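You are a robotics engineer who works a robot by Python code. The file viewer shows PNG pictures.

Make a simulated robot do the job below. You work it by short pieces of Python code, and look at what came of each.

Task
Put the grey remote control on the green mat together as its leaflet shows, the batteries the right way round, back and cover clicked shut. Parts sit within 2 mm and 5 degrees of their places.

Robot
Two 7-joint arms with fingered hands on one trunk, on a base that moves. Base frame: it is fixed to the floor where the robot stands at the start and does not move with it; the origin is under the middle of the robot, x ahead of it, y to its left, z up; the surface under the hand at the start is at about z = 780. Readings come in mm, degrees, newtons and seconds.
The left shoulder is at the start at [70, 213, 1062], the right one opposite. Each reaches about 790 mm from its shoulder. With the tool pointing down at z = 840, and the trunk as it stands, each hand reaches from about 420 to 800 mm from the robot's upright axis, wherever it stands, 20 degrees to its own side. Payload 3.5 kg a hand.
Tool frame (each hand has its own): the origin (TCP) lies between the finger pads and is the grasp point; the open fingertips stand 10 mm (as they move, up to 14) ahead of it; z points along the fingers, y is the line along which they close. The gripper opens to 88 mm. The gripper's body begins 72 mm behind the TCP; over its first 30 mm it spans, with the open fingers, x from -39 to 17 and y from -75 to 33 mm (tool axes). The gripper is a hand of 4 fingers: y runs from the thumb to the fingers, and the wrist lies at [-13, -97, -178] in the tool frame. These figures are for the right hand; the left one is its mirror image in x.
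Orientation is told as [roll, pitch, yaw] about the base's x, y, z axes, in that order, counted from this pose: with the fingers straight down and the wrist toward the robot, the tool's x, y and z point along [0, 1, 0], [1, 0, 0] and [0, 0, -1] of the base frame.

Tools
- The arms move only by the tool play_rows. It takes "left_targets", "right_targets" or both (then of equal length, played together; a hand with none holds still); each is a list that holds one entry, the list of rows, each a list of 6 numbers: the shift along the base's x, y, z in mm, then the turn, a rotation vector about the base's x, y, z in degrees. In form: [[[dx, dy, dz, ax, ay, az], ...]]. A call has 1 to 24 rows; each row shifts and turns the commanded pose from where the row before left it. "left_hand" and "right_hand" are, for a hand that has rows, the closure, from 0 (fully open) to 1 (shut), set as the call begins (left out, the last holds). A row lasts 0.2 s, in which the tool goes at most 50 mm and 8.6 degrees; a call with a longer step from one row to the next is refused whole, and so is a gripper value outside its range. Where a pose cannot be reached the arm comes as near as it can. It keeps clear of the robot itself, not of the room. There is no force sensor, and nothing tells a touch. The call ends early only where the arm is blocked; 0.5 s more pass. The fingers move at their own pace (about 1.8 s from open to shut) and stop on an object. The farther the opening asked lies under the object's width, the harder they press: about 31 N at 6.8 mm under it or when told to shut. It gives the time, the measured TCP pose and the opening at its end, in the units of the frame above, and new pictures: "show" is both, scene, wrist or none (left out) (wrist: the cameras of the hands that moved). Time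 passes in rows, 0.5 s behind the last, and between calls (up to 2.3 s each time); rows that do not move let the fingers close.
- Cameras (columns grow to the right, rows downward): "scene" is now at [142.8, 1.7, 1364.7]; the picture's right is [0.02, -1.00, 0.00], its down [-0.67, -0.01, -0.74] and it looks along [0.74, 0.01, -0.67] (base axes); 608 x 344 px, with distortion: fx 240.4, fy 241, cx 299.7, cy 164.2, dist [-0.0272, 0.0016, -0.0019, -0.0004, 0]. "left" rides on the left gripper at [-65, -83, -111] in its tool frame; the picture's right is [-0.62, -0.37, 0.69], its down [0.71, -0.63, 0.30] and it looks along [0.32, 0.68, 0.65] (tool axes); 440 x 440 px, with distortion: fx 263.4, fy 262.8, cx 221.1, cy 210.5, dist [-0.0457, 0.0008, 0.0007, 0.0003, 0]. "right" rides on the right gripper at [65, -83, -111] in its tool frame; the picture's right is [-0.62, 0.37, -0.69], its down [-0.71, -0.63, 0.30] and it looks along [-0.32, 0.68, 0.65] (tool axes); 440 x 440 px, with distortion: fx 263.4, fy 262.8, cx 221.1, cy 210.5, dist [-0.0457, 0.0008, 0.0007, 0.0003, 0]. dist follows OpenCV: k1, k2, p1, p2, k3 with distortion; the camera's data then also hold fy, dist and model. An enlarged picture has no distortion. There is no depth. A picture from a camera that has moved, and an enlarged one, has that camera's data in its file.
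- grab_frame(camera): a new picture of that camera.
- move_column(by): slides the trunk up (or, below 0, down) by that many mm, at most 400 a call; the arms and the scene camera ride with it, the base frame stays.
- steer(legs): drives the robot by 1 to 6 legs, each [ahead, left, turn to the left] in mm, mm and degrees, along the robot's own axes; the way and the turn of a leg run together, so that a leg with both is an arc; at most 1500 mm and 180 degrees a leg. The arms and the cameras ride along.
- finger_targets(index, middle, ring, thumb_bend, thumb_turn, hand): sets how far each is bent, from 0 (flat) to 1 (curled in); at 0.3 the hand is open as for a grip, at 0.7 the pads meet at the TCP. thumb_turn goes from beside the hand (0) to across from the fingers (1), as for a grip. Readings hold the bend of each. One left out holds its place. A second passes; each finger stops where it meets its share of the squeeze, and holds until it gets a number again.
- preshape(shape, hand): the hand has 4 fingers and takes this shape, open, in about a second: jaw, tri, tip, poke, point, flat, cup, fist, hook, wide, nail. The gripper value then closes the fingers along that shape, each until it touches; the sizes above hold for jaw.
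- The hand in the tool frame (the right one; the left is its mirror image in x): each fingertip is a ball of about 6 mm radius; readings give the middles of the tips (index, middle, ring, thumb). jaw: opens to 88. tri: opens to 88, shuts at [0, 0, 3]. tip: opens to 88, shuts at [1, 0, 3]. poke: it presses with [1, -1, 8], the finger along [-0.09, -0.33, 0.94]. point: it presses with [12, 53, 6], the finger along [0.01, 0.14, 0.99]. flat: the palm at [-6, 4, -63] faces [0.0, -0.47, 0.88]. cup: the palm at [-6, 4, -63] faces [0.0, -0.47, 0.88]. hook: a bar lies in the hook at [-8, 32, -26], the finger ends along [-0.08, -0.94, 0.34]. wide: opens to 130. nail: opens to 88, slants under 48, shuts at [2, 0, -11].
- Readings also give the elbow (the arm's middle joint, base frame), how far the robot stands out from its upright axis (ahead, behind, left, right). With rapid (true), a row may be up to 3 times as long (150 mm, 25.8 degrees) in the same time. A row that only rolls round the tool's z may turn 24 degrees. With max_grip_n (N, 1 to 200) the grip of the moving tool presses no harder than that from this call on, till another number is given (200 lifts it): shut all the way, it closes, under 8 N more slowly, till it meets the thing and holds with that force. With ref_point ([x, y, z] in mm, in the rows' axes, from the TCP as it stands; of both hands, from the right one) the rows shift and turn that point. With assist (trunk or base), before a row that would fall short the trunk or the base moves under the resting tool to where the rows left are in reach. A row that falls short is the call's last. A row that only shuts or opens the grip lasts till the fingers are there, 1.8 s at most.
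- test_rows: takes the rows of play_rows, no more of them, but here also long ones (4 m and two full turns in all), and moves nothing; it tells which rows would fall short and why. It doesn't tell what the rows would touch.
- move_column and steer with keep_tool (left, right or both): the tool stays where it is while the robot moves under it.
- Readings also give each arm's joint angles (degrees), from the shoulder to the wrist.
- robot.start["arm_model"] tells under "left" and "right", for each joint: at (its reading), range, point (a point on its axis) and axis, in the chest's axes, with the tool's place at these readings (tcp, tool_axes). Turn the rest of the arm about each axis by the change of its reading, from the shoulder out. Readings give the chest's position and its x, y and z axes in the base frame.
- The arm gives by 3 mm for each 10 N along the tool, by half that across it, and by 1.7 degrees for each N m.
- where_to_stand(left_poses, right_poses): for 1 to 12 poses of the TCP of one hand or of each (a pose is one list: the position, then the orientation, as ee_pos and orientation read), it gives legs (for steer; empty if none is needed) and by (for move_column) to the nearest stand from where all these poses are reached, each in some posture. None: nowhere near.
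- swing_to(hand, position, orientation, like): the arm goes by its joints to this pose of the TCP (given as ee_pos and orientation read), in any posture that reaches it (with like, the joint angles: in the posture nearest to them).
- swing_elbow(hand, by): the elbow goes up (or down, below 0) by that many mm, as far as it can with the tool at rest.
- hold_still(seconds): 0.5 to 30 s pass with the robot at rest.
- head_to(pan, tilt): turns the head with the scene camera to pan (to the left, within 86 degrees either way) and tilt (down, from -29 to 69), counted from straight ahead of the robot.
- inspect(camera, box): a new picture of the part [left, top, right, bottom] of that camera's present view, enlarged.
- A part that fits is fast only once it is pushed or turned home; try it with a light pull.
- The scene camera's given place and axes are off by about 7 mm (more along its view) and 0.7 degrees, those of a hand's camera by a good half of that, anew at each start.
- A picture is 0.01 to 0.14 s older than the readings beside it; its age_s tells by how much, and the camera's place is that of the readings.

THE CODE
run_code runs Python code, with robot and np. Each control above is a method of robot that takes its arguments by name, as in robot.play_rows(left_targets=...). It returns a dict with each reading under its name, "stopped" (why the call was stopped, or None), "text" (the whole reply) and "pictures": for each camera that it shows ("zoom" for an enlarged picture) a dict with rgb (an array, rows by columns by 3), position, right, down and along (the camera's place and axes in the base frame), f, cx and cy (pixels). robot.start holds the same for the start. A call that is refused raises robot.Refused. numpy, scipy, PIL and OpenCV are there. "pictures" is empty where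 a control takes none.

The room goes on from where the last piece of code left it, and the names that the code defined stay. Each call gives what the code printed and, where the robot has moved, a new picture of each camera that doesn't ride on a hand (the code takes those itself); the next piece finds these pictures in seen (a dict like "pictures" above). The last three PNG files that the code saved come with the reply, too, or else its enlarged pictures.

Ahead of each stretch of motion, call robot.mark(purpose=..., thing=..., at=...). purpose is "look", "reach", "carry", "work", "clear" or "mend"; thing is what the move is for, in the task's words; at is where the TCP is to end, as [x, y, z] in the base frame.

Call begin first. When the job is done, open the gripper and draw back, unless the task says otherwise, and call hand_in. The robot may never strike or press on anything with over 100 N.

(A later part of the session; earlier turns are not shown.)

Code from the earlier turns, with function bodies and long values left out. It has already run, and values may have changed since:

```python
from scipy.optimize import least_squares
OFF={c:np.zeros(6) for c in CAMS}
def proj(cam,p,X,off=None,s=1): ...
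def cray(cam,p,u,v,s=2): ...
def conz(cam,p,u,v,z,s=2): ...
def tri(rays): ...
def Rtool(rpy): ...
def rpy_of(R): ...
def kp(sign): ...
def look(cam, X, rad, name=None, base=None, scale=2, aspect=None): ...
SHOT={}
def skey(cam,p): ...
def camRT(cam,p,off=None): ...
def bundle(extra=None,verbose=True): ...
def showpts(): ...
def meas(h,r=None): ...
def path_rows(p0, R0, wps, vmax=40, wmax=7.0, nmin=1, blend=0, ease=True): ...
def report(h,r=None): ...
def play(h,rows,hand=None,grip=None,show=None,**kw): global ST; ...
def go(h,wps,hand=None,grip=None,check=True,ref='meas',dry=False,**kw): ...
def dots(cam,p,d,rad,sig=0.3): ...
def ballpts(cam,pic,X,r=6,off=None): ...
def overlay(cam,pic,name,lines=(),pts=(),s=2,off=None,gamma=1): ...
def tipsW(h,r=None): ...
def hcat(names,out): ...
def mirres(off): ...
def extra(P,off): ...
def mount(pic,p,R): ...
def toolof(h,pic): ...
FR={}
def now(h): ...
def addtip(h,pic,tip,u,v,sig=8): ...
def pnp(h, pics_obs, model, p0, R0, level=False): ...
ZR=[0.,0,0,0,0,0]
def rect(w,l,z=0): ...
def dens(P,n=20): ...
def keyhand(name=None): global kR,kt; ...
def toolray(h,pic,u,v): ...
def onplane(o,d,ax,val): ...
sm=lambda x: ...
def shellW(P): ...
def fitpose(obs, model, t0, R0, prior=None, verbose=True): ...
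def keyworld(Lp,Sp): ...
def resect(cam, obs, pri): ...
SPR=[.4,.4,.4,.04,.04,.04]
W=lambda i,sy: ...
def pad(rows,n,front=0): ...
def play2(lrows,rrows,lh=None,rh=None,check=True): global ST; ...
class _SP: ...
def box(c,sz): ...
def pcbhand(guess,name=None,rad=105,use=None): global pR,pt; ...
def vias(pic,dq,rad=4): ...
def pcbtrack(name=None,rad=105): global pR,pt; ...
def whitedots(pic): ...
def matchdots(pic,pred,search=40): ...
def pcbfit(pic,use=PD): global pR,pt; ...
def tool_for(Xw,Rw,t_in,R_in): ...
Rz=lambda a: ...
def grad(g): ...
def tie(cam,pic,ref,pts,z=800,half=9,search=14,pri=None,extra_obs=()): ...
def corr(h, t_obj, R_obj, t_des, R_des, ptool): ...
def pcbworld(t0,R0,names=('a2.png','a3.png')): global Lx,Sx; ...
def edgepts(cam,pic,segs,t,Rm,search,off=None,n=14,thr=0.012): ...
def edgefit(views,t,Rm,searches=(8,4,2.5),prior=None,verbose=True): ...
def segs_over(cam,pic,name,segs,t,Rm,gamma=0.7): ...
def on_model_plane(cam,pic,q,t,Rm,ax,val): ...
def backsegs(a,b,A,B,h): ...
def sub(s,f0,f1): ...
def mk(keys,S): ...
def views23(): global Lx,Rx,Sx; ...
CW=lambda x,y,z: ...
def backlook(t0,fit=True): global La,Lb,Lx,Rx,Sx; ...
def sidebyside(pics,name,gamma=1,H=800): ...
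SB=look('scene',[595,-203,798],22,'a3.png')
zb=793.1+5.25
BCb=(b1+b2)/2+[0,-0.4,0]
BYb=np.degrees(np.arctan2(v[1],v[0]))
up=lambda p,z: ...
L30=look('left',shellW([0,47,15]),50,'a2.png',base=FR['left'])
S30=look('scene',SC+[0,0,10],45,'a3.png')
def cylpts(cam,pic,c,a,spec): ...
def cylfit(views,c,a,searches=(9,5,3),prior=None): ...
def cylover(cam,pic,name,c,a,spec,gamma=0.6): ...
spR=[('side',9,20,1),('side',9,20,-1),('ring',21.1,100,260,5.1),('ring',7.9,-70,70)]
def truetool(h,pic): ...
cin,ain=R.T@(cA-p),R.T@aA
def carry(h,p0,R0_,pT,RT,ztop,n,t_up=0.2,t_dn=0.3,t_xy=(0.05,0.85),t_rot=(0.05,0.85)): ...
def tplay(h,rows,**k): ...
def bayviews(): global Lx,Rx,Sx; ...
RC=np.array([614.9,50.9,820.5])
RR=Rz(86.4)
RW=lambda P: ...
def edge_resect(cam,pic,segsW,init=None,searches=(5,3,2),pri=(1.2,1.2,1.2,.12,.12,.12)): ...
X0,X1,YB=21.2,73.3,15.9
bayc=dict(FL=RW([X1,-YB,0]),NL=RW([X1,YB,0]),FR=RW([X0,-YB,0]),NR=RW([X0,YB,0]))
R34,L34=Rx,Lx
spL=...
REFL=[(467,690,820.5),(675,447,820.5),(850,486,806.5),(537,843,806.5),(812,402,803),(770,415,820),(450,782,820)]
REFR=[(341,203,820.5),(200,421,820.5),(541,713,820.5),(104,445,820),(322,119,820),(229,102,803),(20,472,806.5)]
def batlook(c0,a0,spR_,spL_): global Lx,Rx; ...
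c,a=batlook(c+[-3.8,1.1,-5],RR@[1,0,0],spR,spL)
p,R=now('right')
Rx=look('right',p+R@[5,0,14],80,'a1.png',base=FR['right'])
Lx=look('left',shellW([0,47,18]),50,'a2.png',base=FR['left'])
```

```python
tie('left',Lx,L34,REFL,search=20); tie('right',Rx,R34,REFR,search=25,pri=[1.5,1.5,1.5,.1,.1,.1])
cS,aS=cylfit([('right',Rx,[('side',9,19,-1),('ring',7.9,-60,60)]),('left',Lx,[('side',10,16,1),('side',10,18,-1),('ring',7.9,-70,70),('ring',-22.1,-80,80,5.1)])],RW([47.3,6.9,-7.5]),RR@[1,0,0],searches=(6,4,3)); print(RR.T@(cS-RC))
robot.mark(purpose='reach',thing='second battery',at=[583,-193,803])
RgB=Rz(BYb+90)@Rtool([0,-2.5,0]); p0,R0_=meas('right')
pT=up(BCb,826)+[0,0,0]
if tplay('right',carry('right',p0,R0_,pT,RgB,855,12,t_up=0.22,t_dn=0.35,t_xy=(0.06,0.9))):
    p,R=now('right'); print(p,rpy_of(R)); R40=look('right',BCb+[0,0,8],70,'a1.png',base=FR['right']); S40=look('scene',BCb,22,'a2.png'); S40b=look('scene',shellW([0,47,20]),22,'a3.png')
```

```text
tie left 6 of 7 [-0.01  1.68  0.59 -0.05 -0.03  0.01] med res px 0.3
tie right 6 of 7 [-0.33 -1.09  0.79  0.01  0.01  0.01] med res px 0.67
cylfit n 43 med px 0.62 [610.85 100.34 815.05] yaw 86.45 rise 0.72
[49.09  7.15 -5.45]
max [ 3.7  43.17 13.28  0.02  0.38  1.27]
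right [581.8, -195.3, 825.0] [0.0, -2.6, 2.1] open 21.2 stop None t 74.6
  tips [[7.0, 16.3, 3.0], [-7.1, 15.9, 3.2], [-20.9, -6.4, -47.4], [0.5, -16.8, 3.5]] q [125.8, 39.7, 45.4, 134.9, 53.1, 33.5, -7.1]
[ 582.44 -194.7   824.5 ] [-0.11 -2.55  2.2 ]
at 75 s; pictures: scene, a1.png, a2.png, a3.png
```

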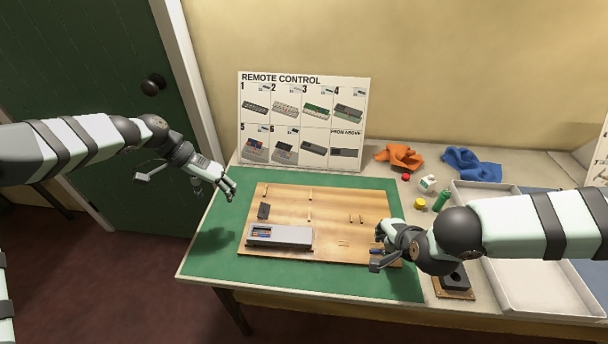

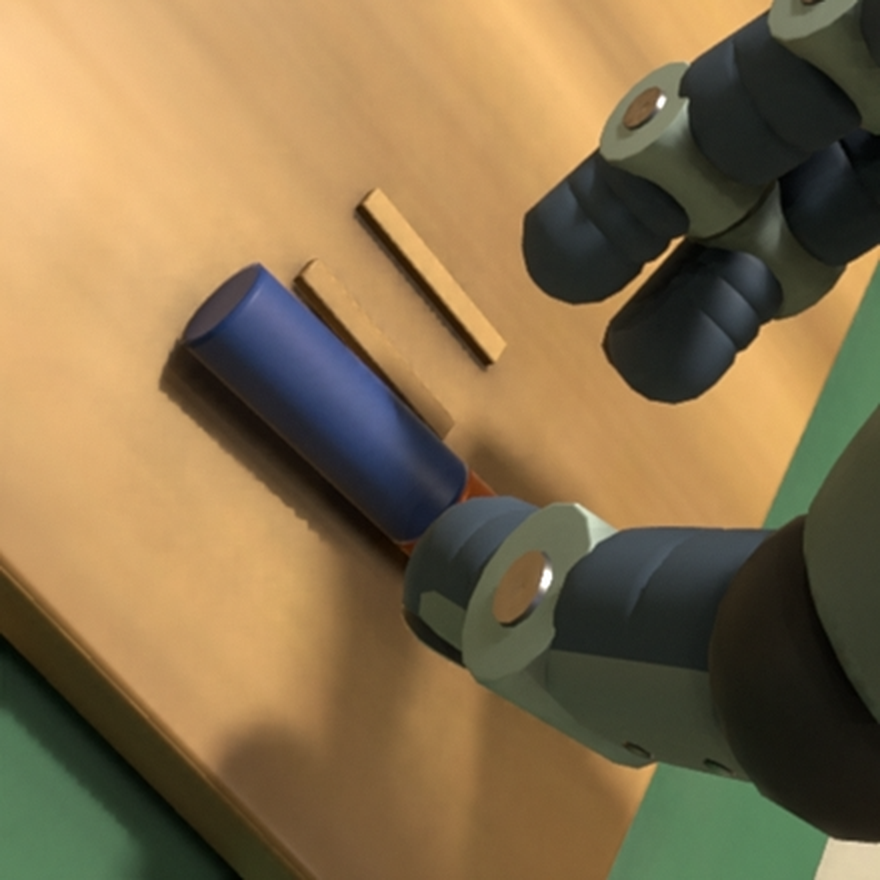

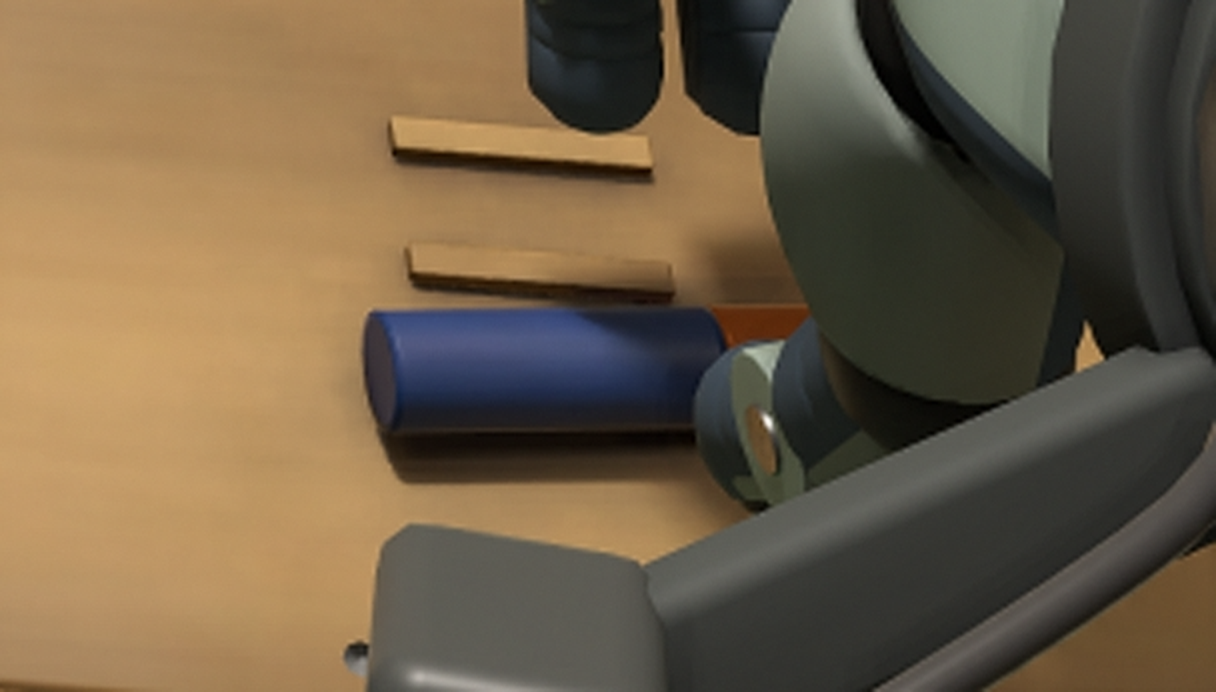

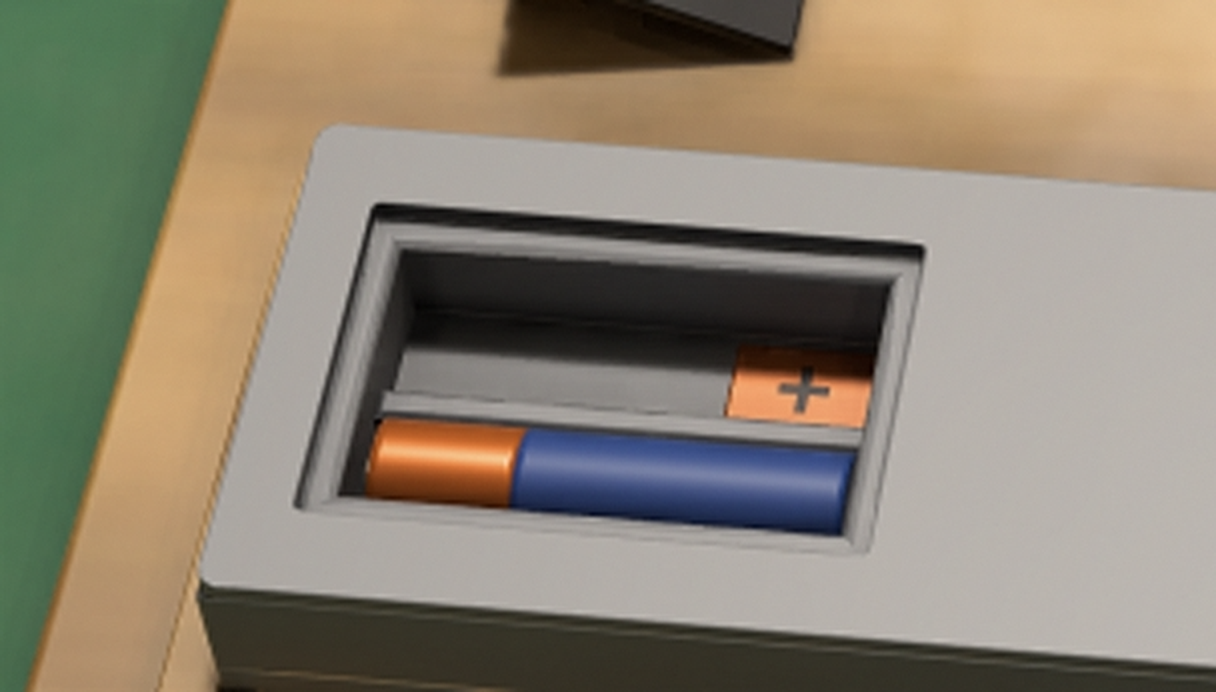

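```python
now('left'); L40=look('left',shellW([0,47,18]),50,'a1.png',base=FR['left'])
tie('left',L40,L34,REFL,search=20)
resect('scene',[(S40b,bayc['FL'],(373,201),2),(S40b,bayc['FR'],(928,245),2),(S40b,bayc['NR'],(870,554),3),(S40b,bayc['NL'],(294,507),2)],SPR)
cS,aS=cylfit([('scene',S40b,[('side',-20,19,1),('ring',7.9,-50,30),('ring',21.1,-30,30,5.1)]),('left',L40,[('side',10,18,-1),('side',-20,6,-1),('ring',7.9,-70,70),('ring',-22.1,-80,80,5.1)])],RW([47.3,6.9,-7.3]),RR@[1,0,0],searches=(6,4,3)); print(RR.T@(cS-RC))
cylover('scene',S40b,'a2.png',cS,aS,[('side',-20,19,1),('side',-20,19,-1),('ring',7.9,-90,90),('ring',21.1,-90,90,5.1),('ring',-22.1,-90,90,5.1)])
print('plus mark',RR.T@(tri([cray('scene',S40b,803,389),cray('left',L30,377,464)])[0]-RC))
bE=BCb+Rz(BYb)@[-22.2,0,0]; p,R=toolof('right',R40)
e1,e2=[R.T@(conz('right',R40,*q,zb)-p) for q in[(221,303),(432,504)]]; print('battery in tool',e1,e2,np.linalg.norm(e1-e2),'centre',e1+(e2-e1)/np.linalg.norm(e1-e2)*22.2,'by world',R.T@(BCb-p))
```

```text
tie left 7 of 7 [ 2.33  0.69  0.71 -0.03  0.04  0.04] med res px 0.45
resect scene [-0.04 -0.16  0.09  0.02  0.    0.01] res [ 1.2  0.2 -0.  -0.1 -1.  -0.2 -0.5 -0.2]
cylfit n 51 med px 0.3 [610.57  98.45 813.2 ] yaw 86.51 rise -0.5
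[47.18  7.3  -7.3 ]
plus mark [ 32.42  -7.52 -12.46]
battery in tool [25.77 -2.   26.04] [-4.52 -1.72 26.11] 30.292855309726683 centre [ 3.57 -1.8  26.09] by world [ 1.99 -0.63 26.15]
at 75 s; pictures: a1.png, a2.png
```

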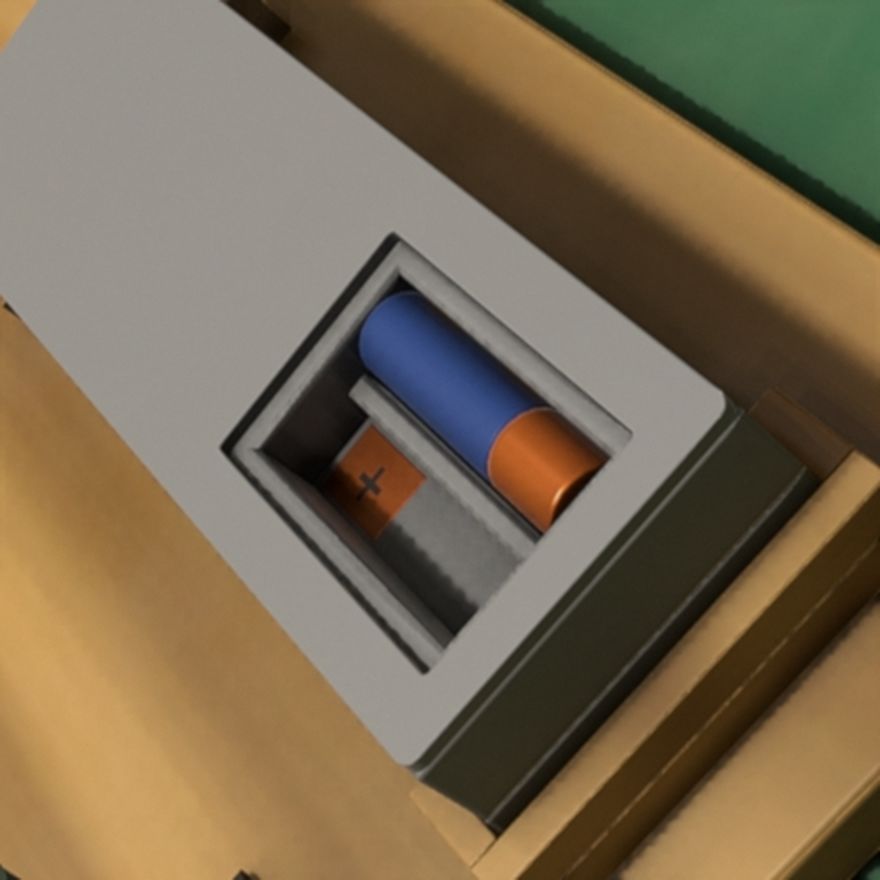

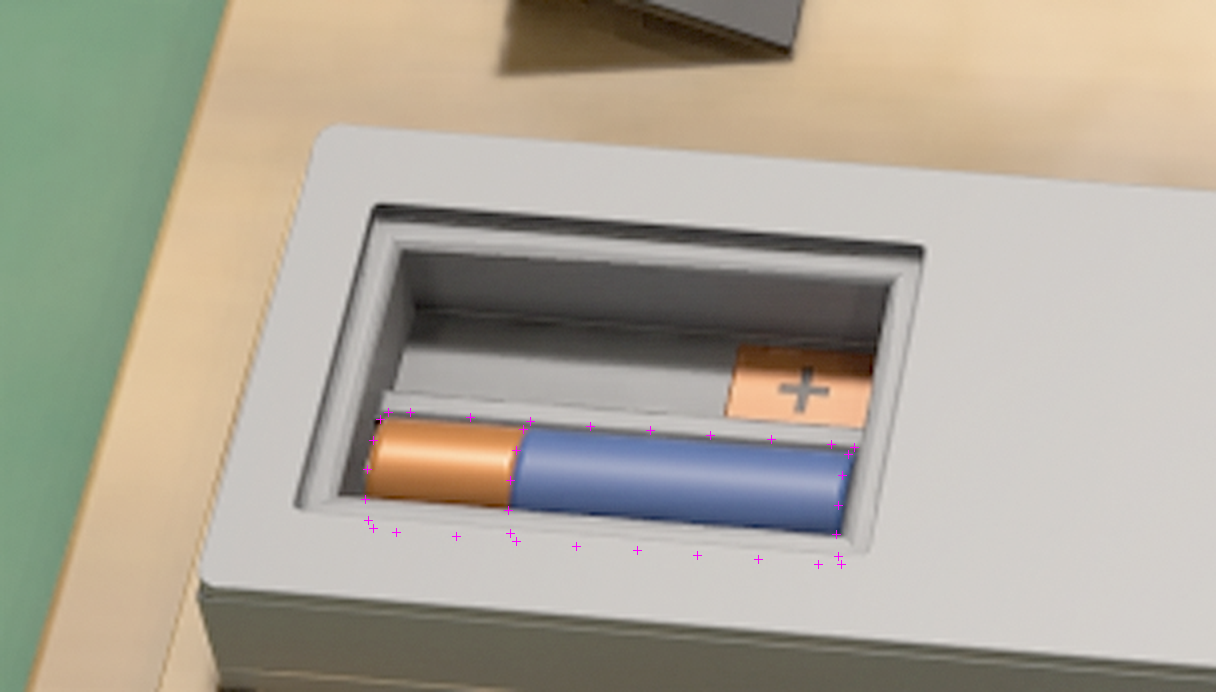

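```python
play('right',[[-0.3,1.2,-5.5,0,0,0],[-0.4,1.5,-9,0,0,0],[0,0,-5.5,0,0,0],[0,0,-2.7,0,0,0]])
p,R=now('right'); print(p,rpy_of(R)); R41=look('right',BCb+[0,0,3],70,'a1.png',base=FR['right']); S41=look('scene',BCb,22,'a2.png'); now('left'); L41=look('left',BCb,25,'a3.png',base=FR['left'])
```

```text
right [584.2, -192.2, 802.3] [0.0, -2.6, 2.1] open 21.2 stop None t 75.9
  tips [[7.0, 16.3, 3.0], [-7.1, 15.9, 3.2], [-20.9, -6.4, -47.4], [0.5, -16.8, 3.5]] q [121.1, 39.1, 45.5, 133.4, 51.8, 37.3, -8.2]
[ 582.82 -191.65  802.76] [-0.06 -2.55  2.17]
at 76 s; pictures: scene, a1.png, a2.png, a3.png
```

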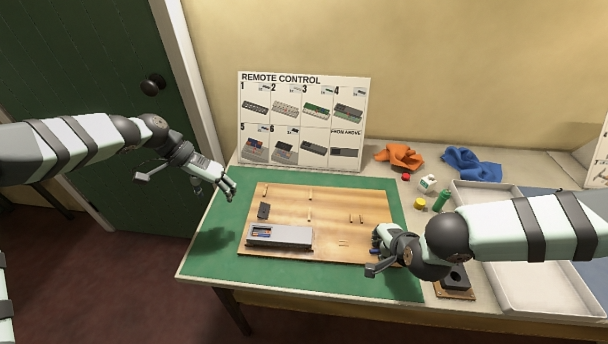

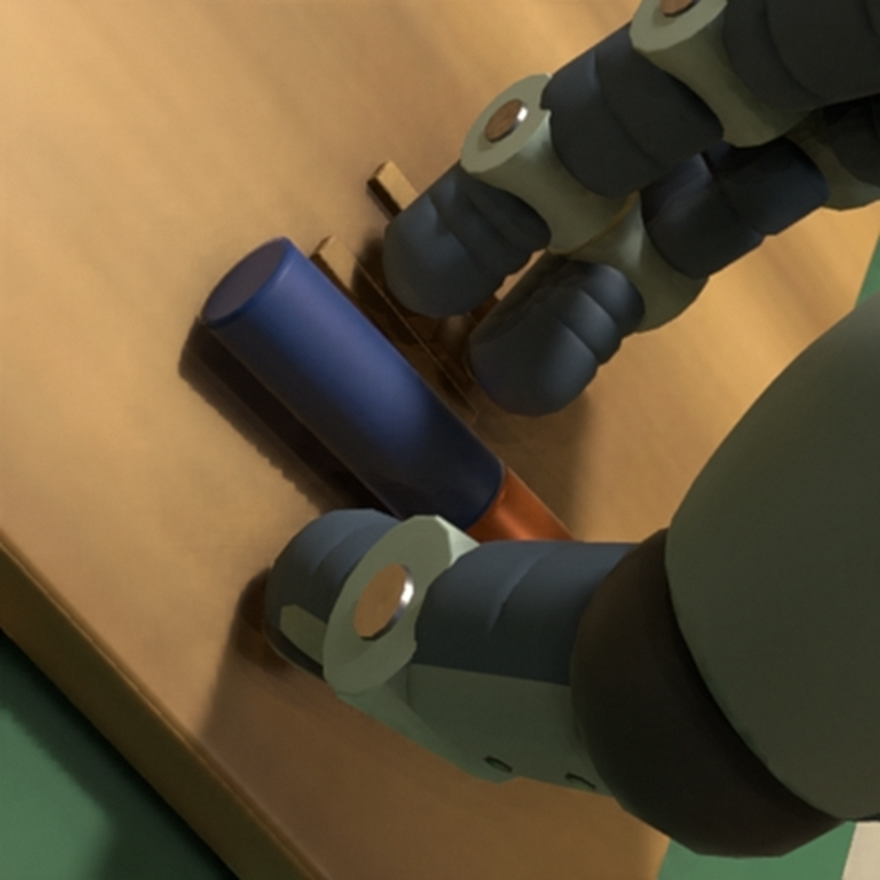

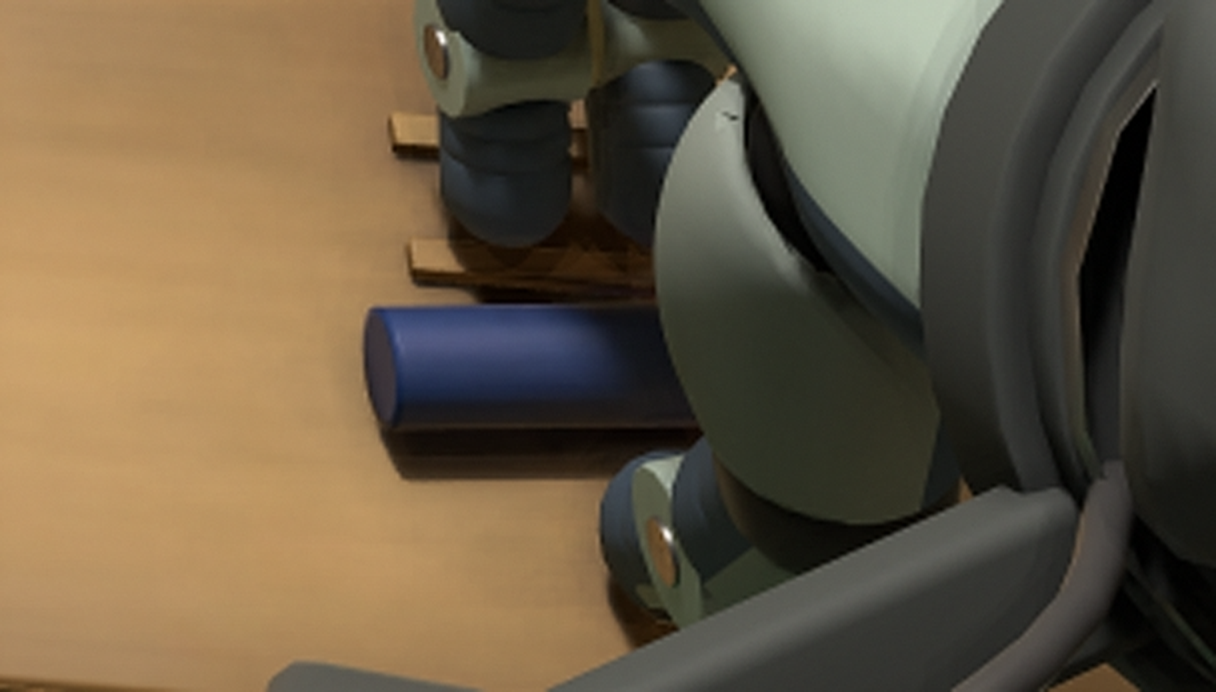

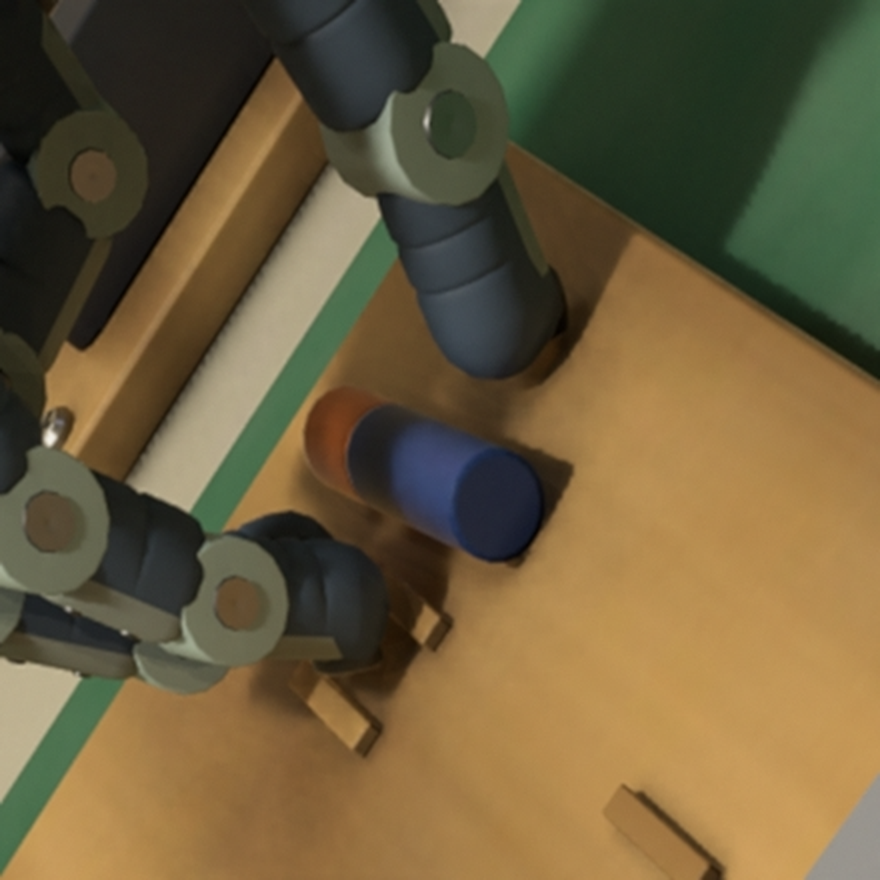

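```python
e,_=tri([cray('scene',S41,381,368),cray('left',L41,498,503)]); print('end',e,_)
for nm,a,b in [('index',(506,184),(326,607)),('thumb',(670,522),(492,311))]:
    x_,r_=tri([cray('scene',S41,*a),cray('left',L41,*b)]); print(nm,x_,x_-e,r_)
print('rail top',tri([cray('scene',S41,412,270),cray('left',L41,443,616)])[0]-e)
```

```text
end [ 583.45 -170.83  799.27] [np.float64(1.642702745528235), np.float64(1.6427027455283263)]
index [ 600.82 -184.98  802.55] [ 17.36 -14.15   3.29] [np.float64(2.375555236481092), np.float64(2.3755552364812837)]
thumb [ 568.22 -192.84  801.64] [-15.23 -22.01   2.37] [np.float64(1.4437918469735502), np.float64(1.4437918469734266)]
rail top [11.63 -5.79 -3.86]
at 76 s; pictures: none, as the robot has not moved
```

```python
play('right',[[-1.2,0,-1.7,0,0,0]])
play('right',[ZR,ZR],hand=0.925,grip=6)
robot.mark(purpose='carry',thing='second battery',at=[625,97,830])
play('right',[[0,0,4,0,0,0],[0,0,8,0,0,0]])
p,R=now('right'); print(p,rpy_of(R)); R42=look('right',p+R@[0,0,3],70,'a1.png',base=FR['right']); S42=look('scene',BCb+[0,0,10],22,'a2.png'); now('left'); L42=look('left',BCb+[0,0,10],25,'a3.png',base=FR['left'])
```

```text
right [581.8, -190.8, 801.8] [0.0, -2.7, 2.1] open 21.7 stop None t 76.4
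  tips [[7.0, 16.3, 3.0], [-7.1, 15.9, 3.2], [-20.9, -6.4, -47.4], [-0.9, -15.9, 2.2]] q [121.0, 39.0, 45.4, 133.7, 51.9, 37.7, -8.0]
right [581.2, -192.7, 802.0] [0.0, -2.6, 2.2] open 17.1 stop None t 77.3
  tips [[7.0, 16.3, 3.0], [-6.9, 17.5, 3.1], [-20.9, -6.4, -47.4], [0.2, -11.0, 1.7]] q [121.0, 39.0, 45.4, 133.8, 51.9, 37.7, -7.9]
right [580.2, -192.4, 813.0] [0.0, -2.6, 2.2] open 10.6 stop None t 78.4
  tips [[7.1, 10.5, 3.0], [-8.5, 12.0, 3.3], [-20.9, -6.4, -47.4], [0.0, -10.5, 1.8]] q [123.2, 39.3, 45.8, 134.8, 53.1, 35.9, -6.8]
[ 578.81 -194.06  812.97] [-0.06 -2.5   2.17]
at 78 s; pictures: scene, a1.png, a2.png, a3.png
```

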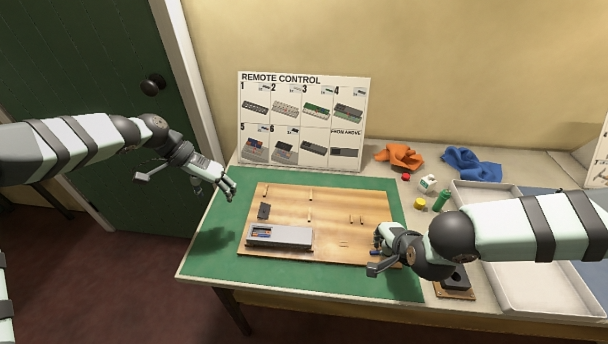

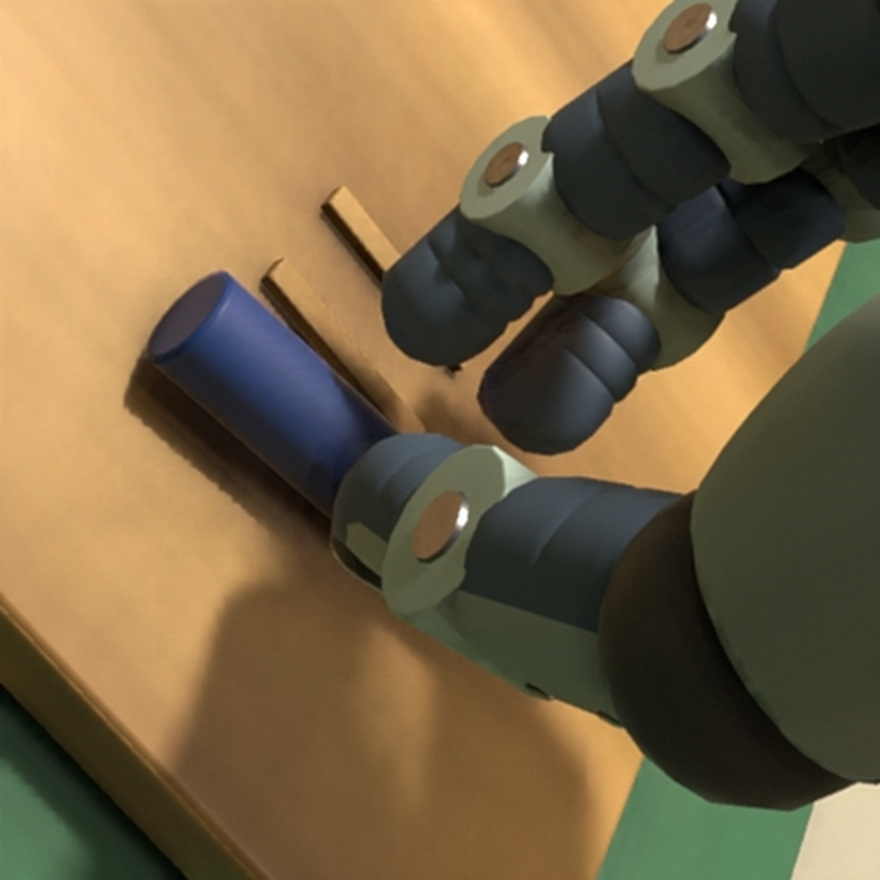

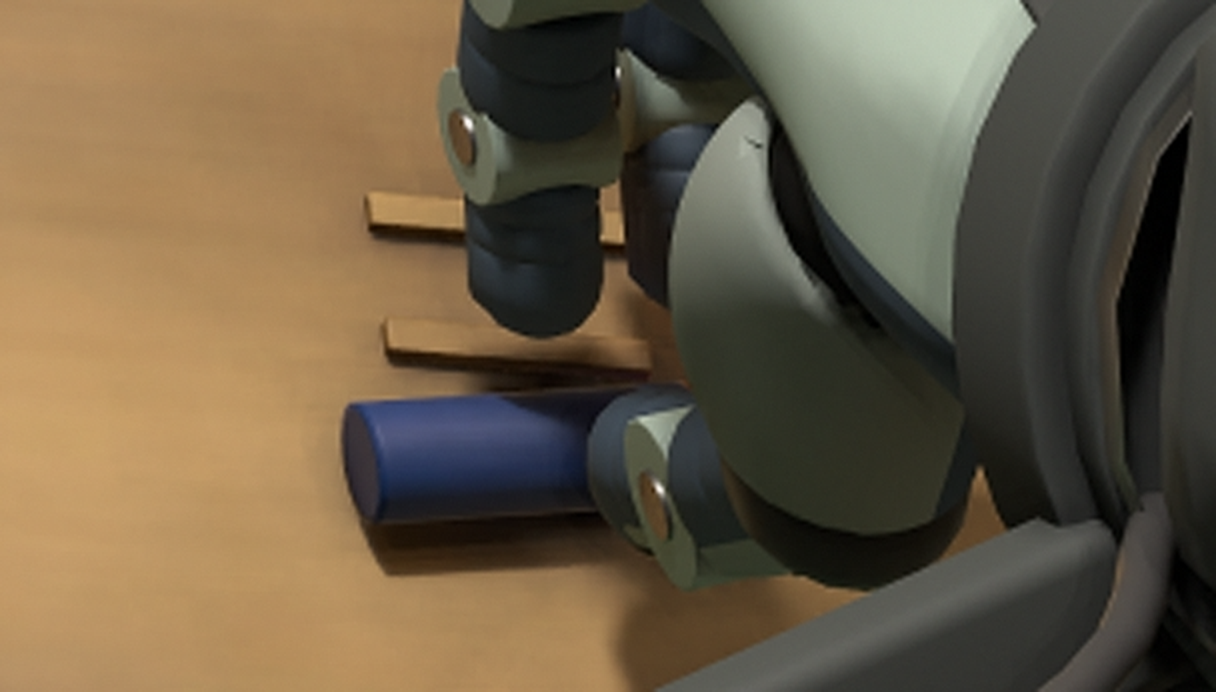

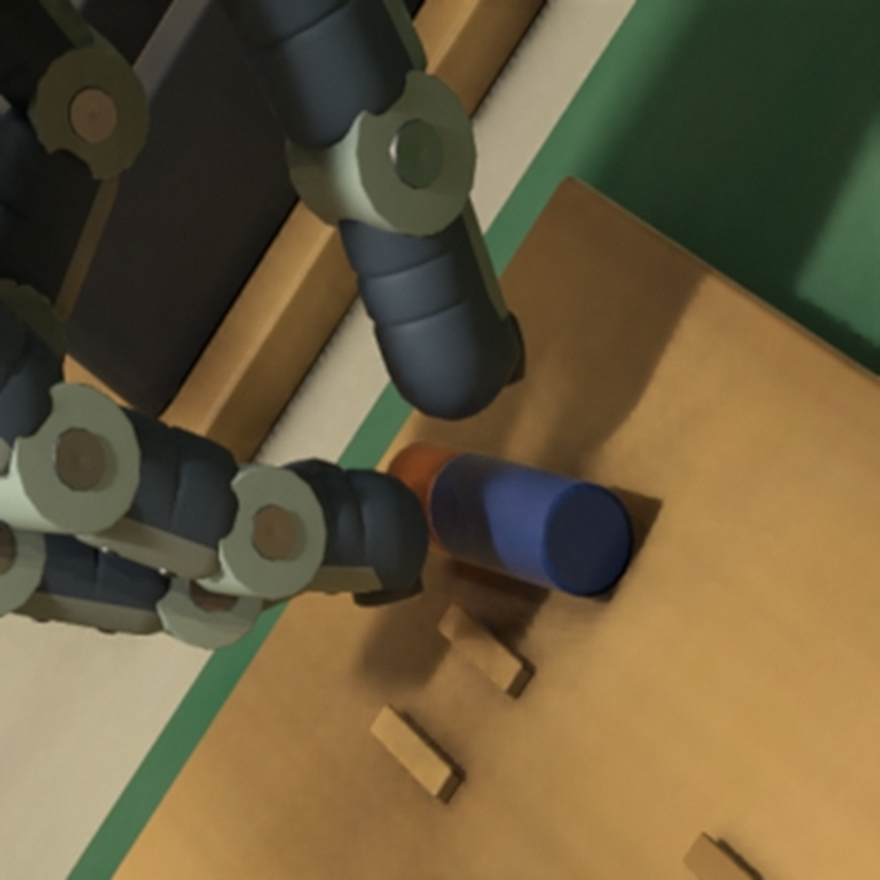

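```python
p,R=now('right'); R43=look('right',BCb+[0,0,3],70,base=FR['right'])
rl=[conz('scene',SB,*q,794.5) for q in[(321,354),(579,374),(584,404),(322,385),(303,228),(557,247)]]
resect('scene',[(S42,rl[0],(386,318),1.5),(S42,rl[2],(650,369),1.5),(S42,rl[4],(368,193),1.5)],SPR)
resect('right',[(R42,rl[0],(283,258),2),(R42,rl[4],(344,187),2)],[1.3,1.3,1.3,.05,.05,.05])
spB=[('side',-21,-5,1),('side',-21,-5,-1),('ring',-22.1,100,260,5.1)]
cB,aB=cylfit([('scene',S42,spB),('right',R42,spB)],BCb+[0.5,0,0],Rz(-85)@[1,0,0],prior=lambda c,a:[(c[2]-zb)/0.05,a[2]/0.002])
p,R=truetool('right',R42); print(p,R.T@(cB-p))
cylover('right',R42,'a1.png',cB,aB,spB)
```

```text
resect scene [ 0.03 -0.8   0.29  0.09 -0.01 -0.03] res [ 0.3  0.2 -0.6 -0.4  0.3 -0.5]
resect right [ 1.73 -2.8   0.53  0.01  0.01 -0.  ] res [ 0.9  0.  -0.8 -0.4]
cylfit n 44 med px 0.39 [ 582.75 -192.72  798.32] yaw -83.65 rise 0.04
[ 581.49 -193.19  814.81] [ 0.44  0.56 16.53]
at 78 s; pictures: a1.png
```

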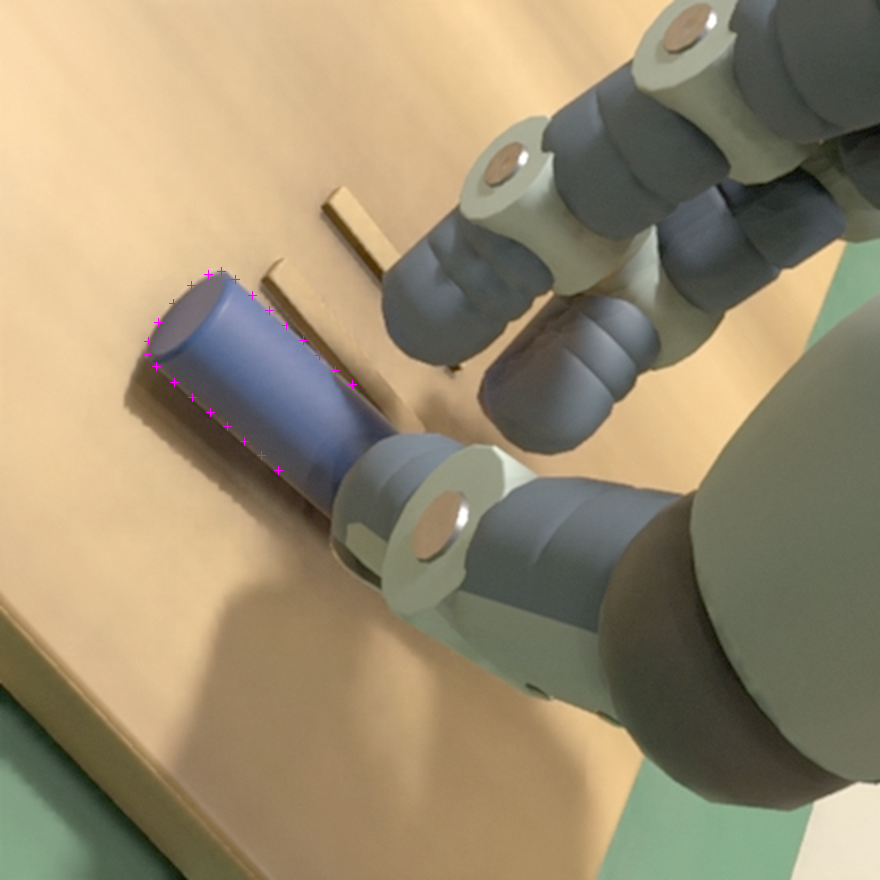

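```python
robot.mark(purpose='mend',thing='second battery',at=[583,-193,803])
play('right',[[0.3,0.2,-1,0,0,1.5],[0.5,0.2,-2.5,0,0,1.5],[0.2,0,-4,0,0,0.5],[0,0,-3,0,0,0]],hand=0.79)
def batB():
    global R41,S41,L41
    p,R=now('right'); print(p,rpy_of(R)); R41=look('right',BCb+[0,0,3],70,'a1.png',base=FR['right']); S41=look('scene',BCb,22,'a2.png'); now('left'); L41=look('left',BCb,25,'a3.png',base=FR['left'])
batB()
```

```text
right [580.9, -190.7, 803.4] [-0.2, -2.8, 5.8] open 17.8 stop None t 80.1
  tips [[6.9, 14.8, 3.5], [-8.4, 14.8, 3.4], [-20.7, -6.2, -45.8], [0.2, -16.1, 1.8]] q [121.0, 41.6, 45.1, 133.7, 48.3, 37.3, -15.5]
[ 580.97 -190.98  802.85] [-0.15 -2.75  5.69]
at 80 s; pictures: scene, a1.png, a2.png, a3.png
```

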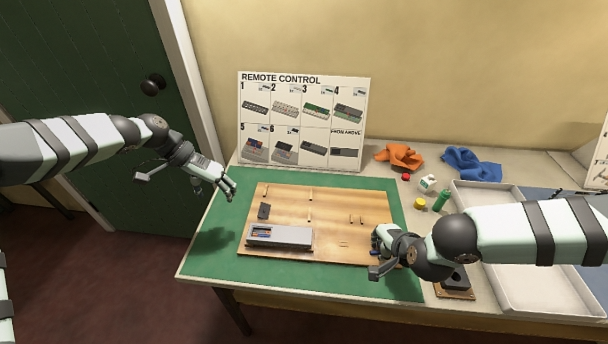

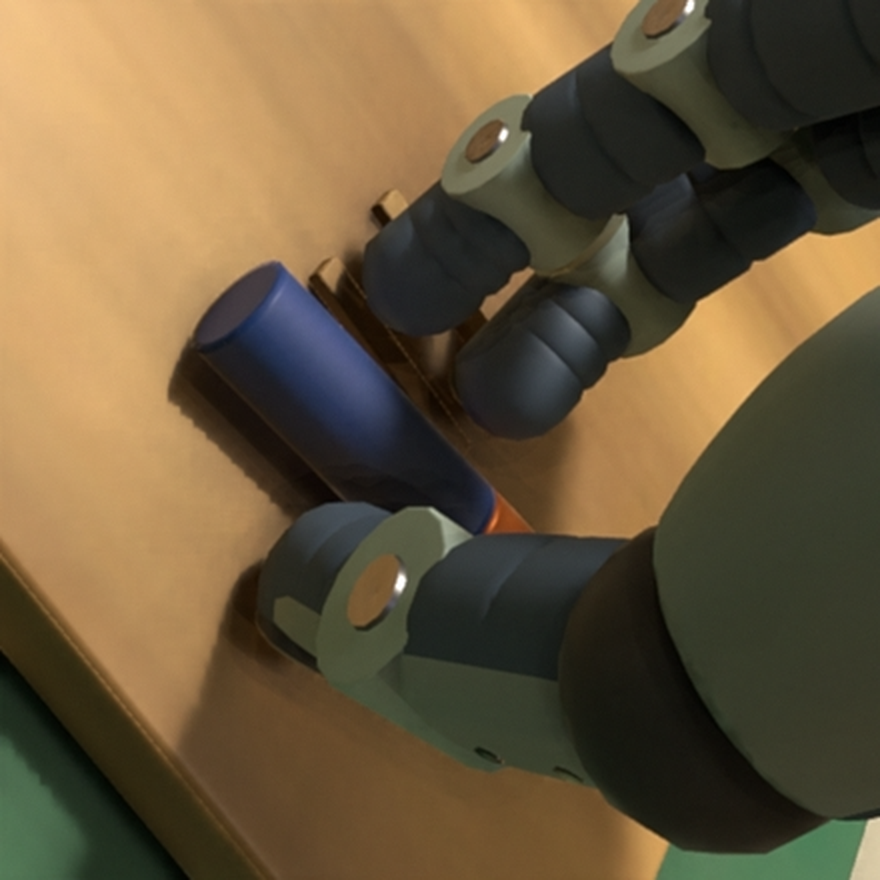

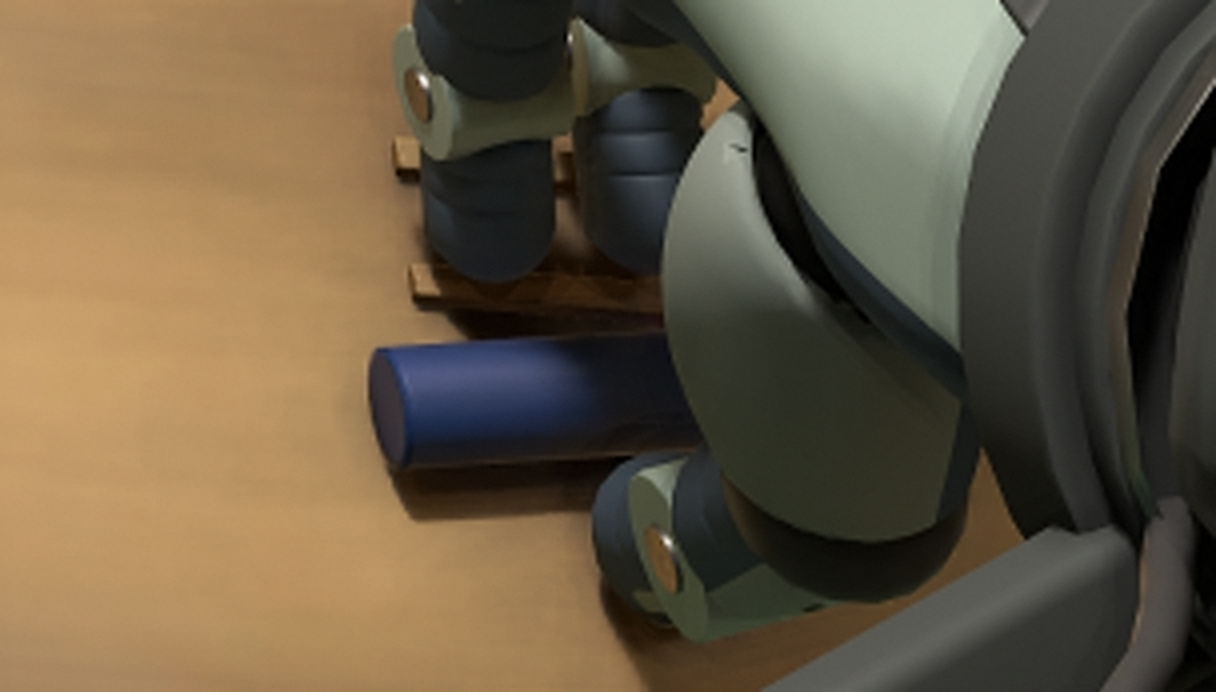

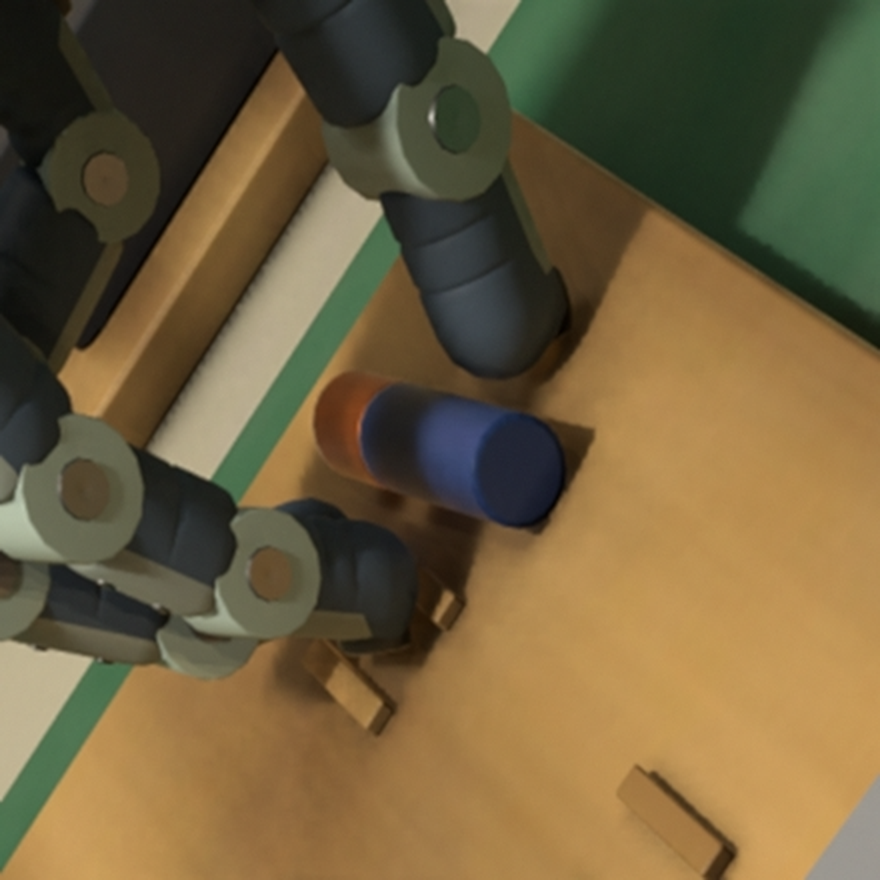

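```python
e,_=tri([cray('scene',S41,386,408),cray('left',L41,520,469)])
for nm,a,b in [('index',(489,218),(354,585)),('thumb',(665,530),(497,310)),('rail',(416,296),(456,597))]:
    x_,r_=tri([cray('scene',S41,*a),cray('left',L41,*b)]); print(nm,x_-e,r_[0])
play('right',[ZR,ZR],hand=0.93,grip=8); batB()
```

```text
index [ 17.89 -12.29   2.85] 2.3165523583010894
thumb [-11.86 -21.85   2.01] 1.6015787474299306
rail [13.12 -6.04 -4.08] 1.731130043077726
right [581.4, -190.3, 803.3] [-0.1, -2.8, 5.7] open 9.9 stop None t 81.6
  tips [[6.2, 11.0, 4.5], [-7.4, 9.6, 3.0], [-20.2, -5.7, -52.2], [1.1, -7.5, 0.6]] q [121.0, 41.5, 45.1, 133.7, 48.3, 37.4, -15.4]
[ 581.47 -190.63  802.75] [-0.13 -2.82  5.64]
at 82 s; pictures: scene, a1.png, a2.png, a3.png
```

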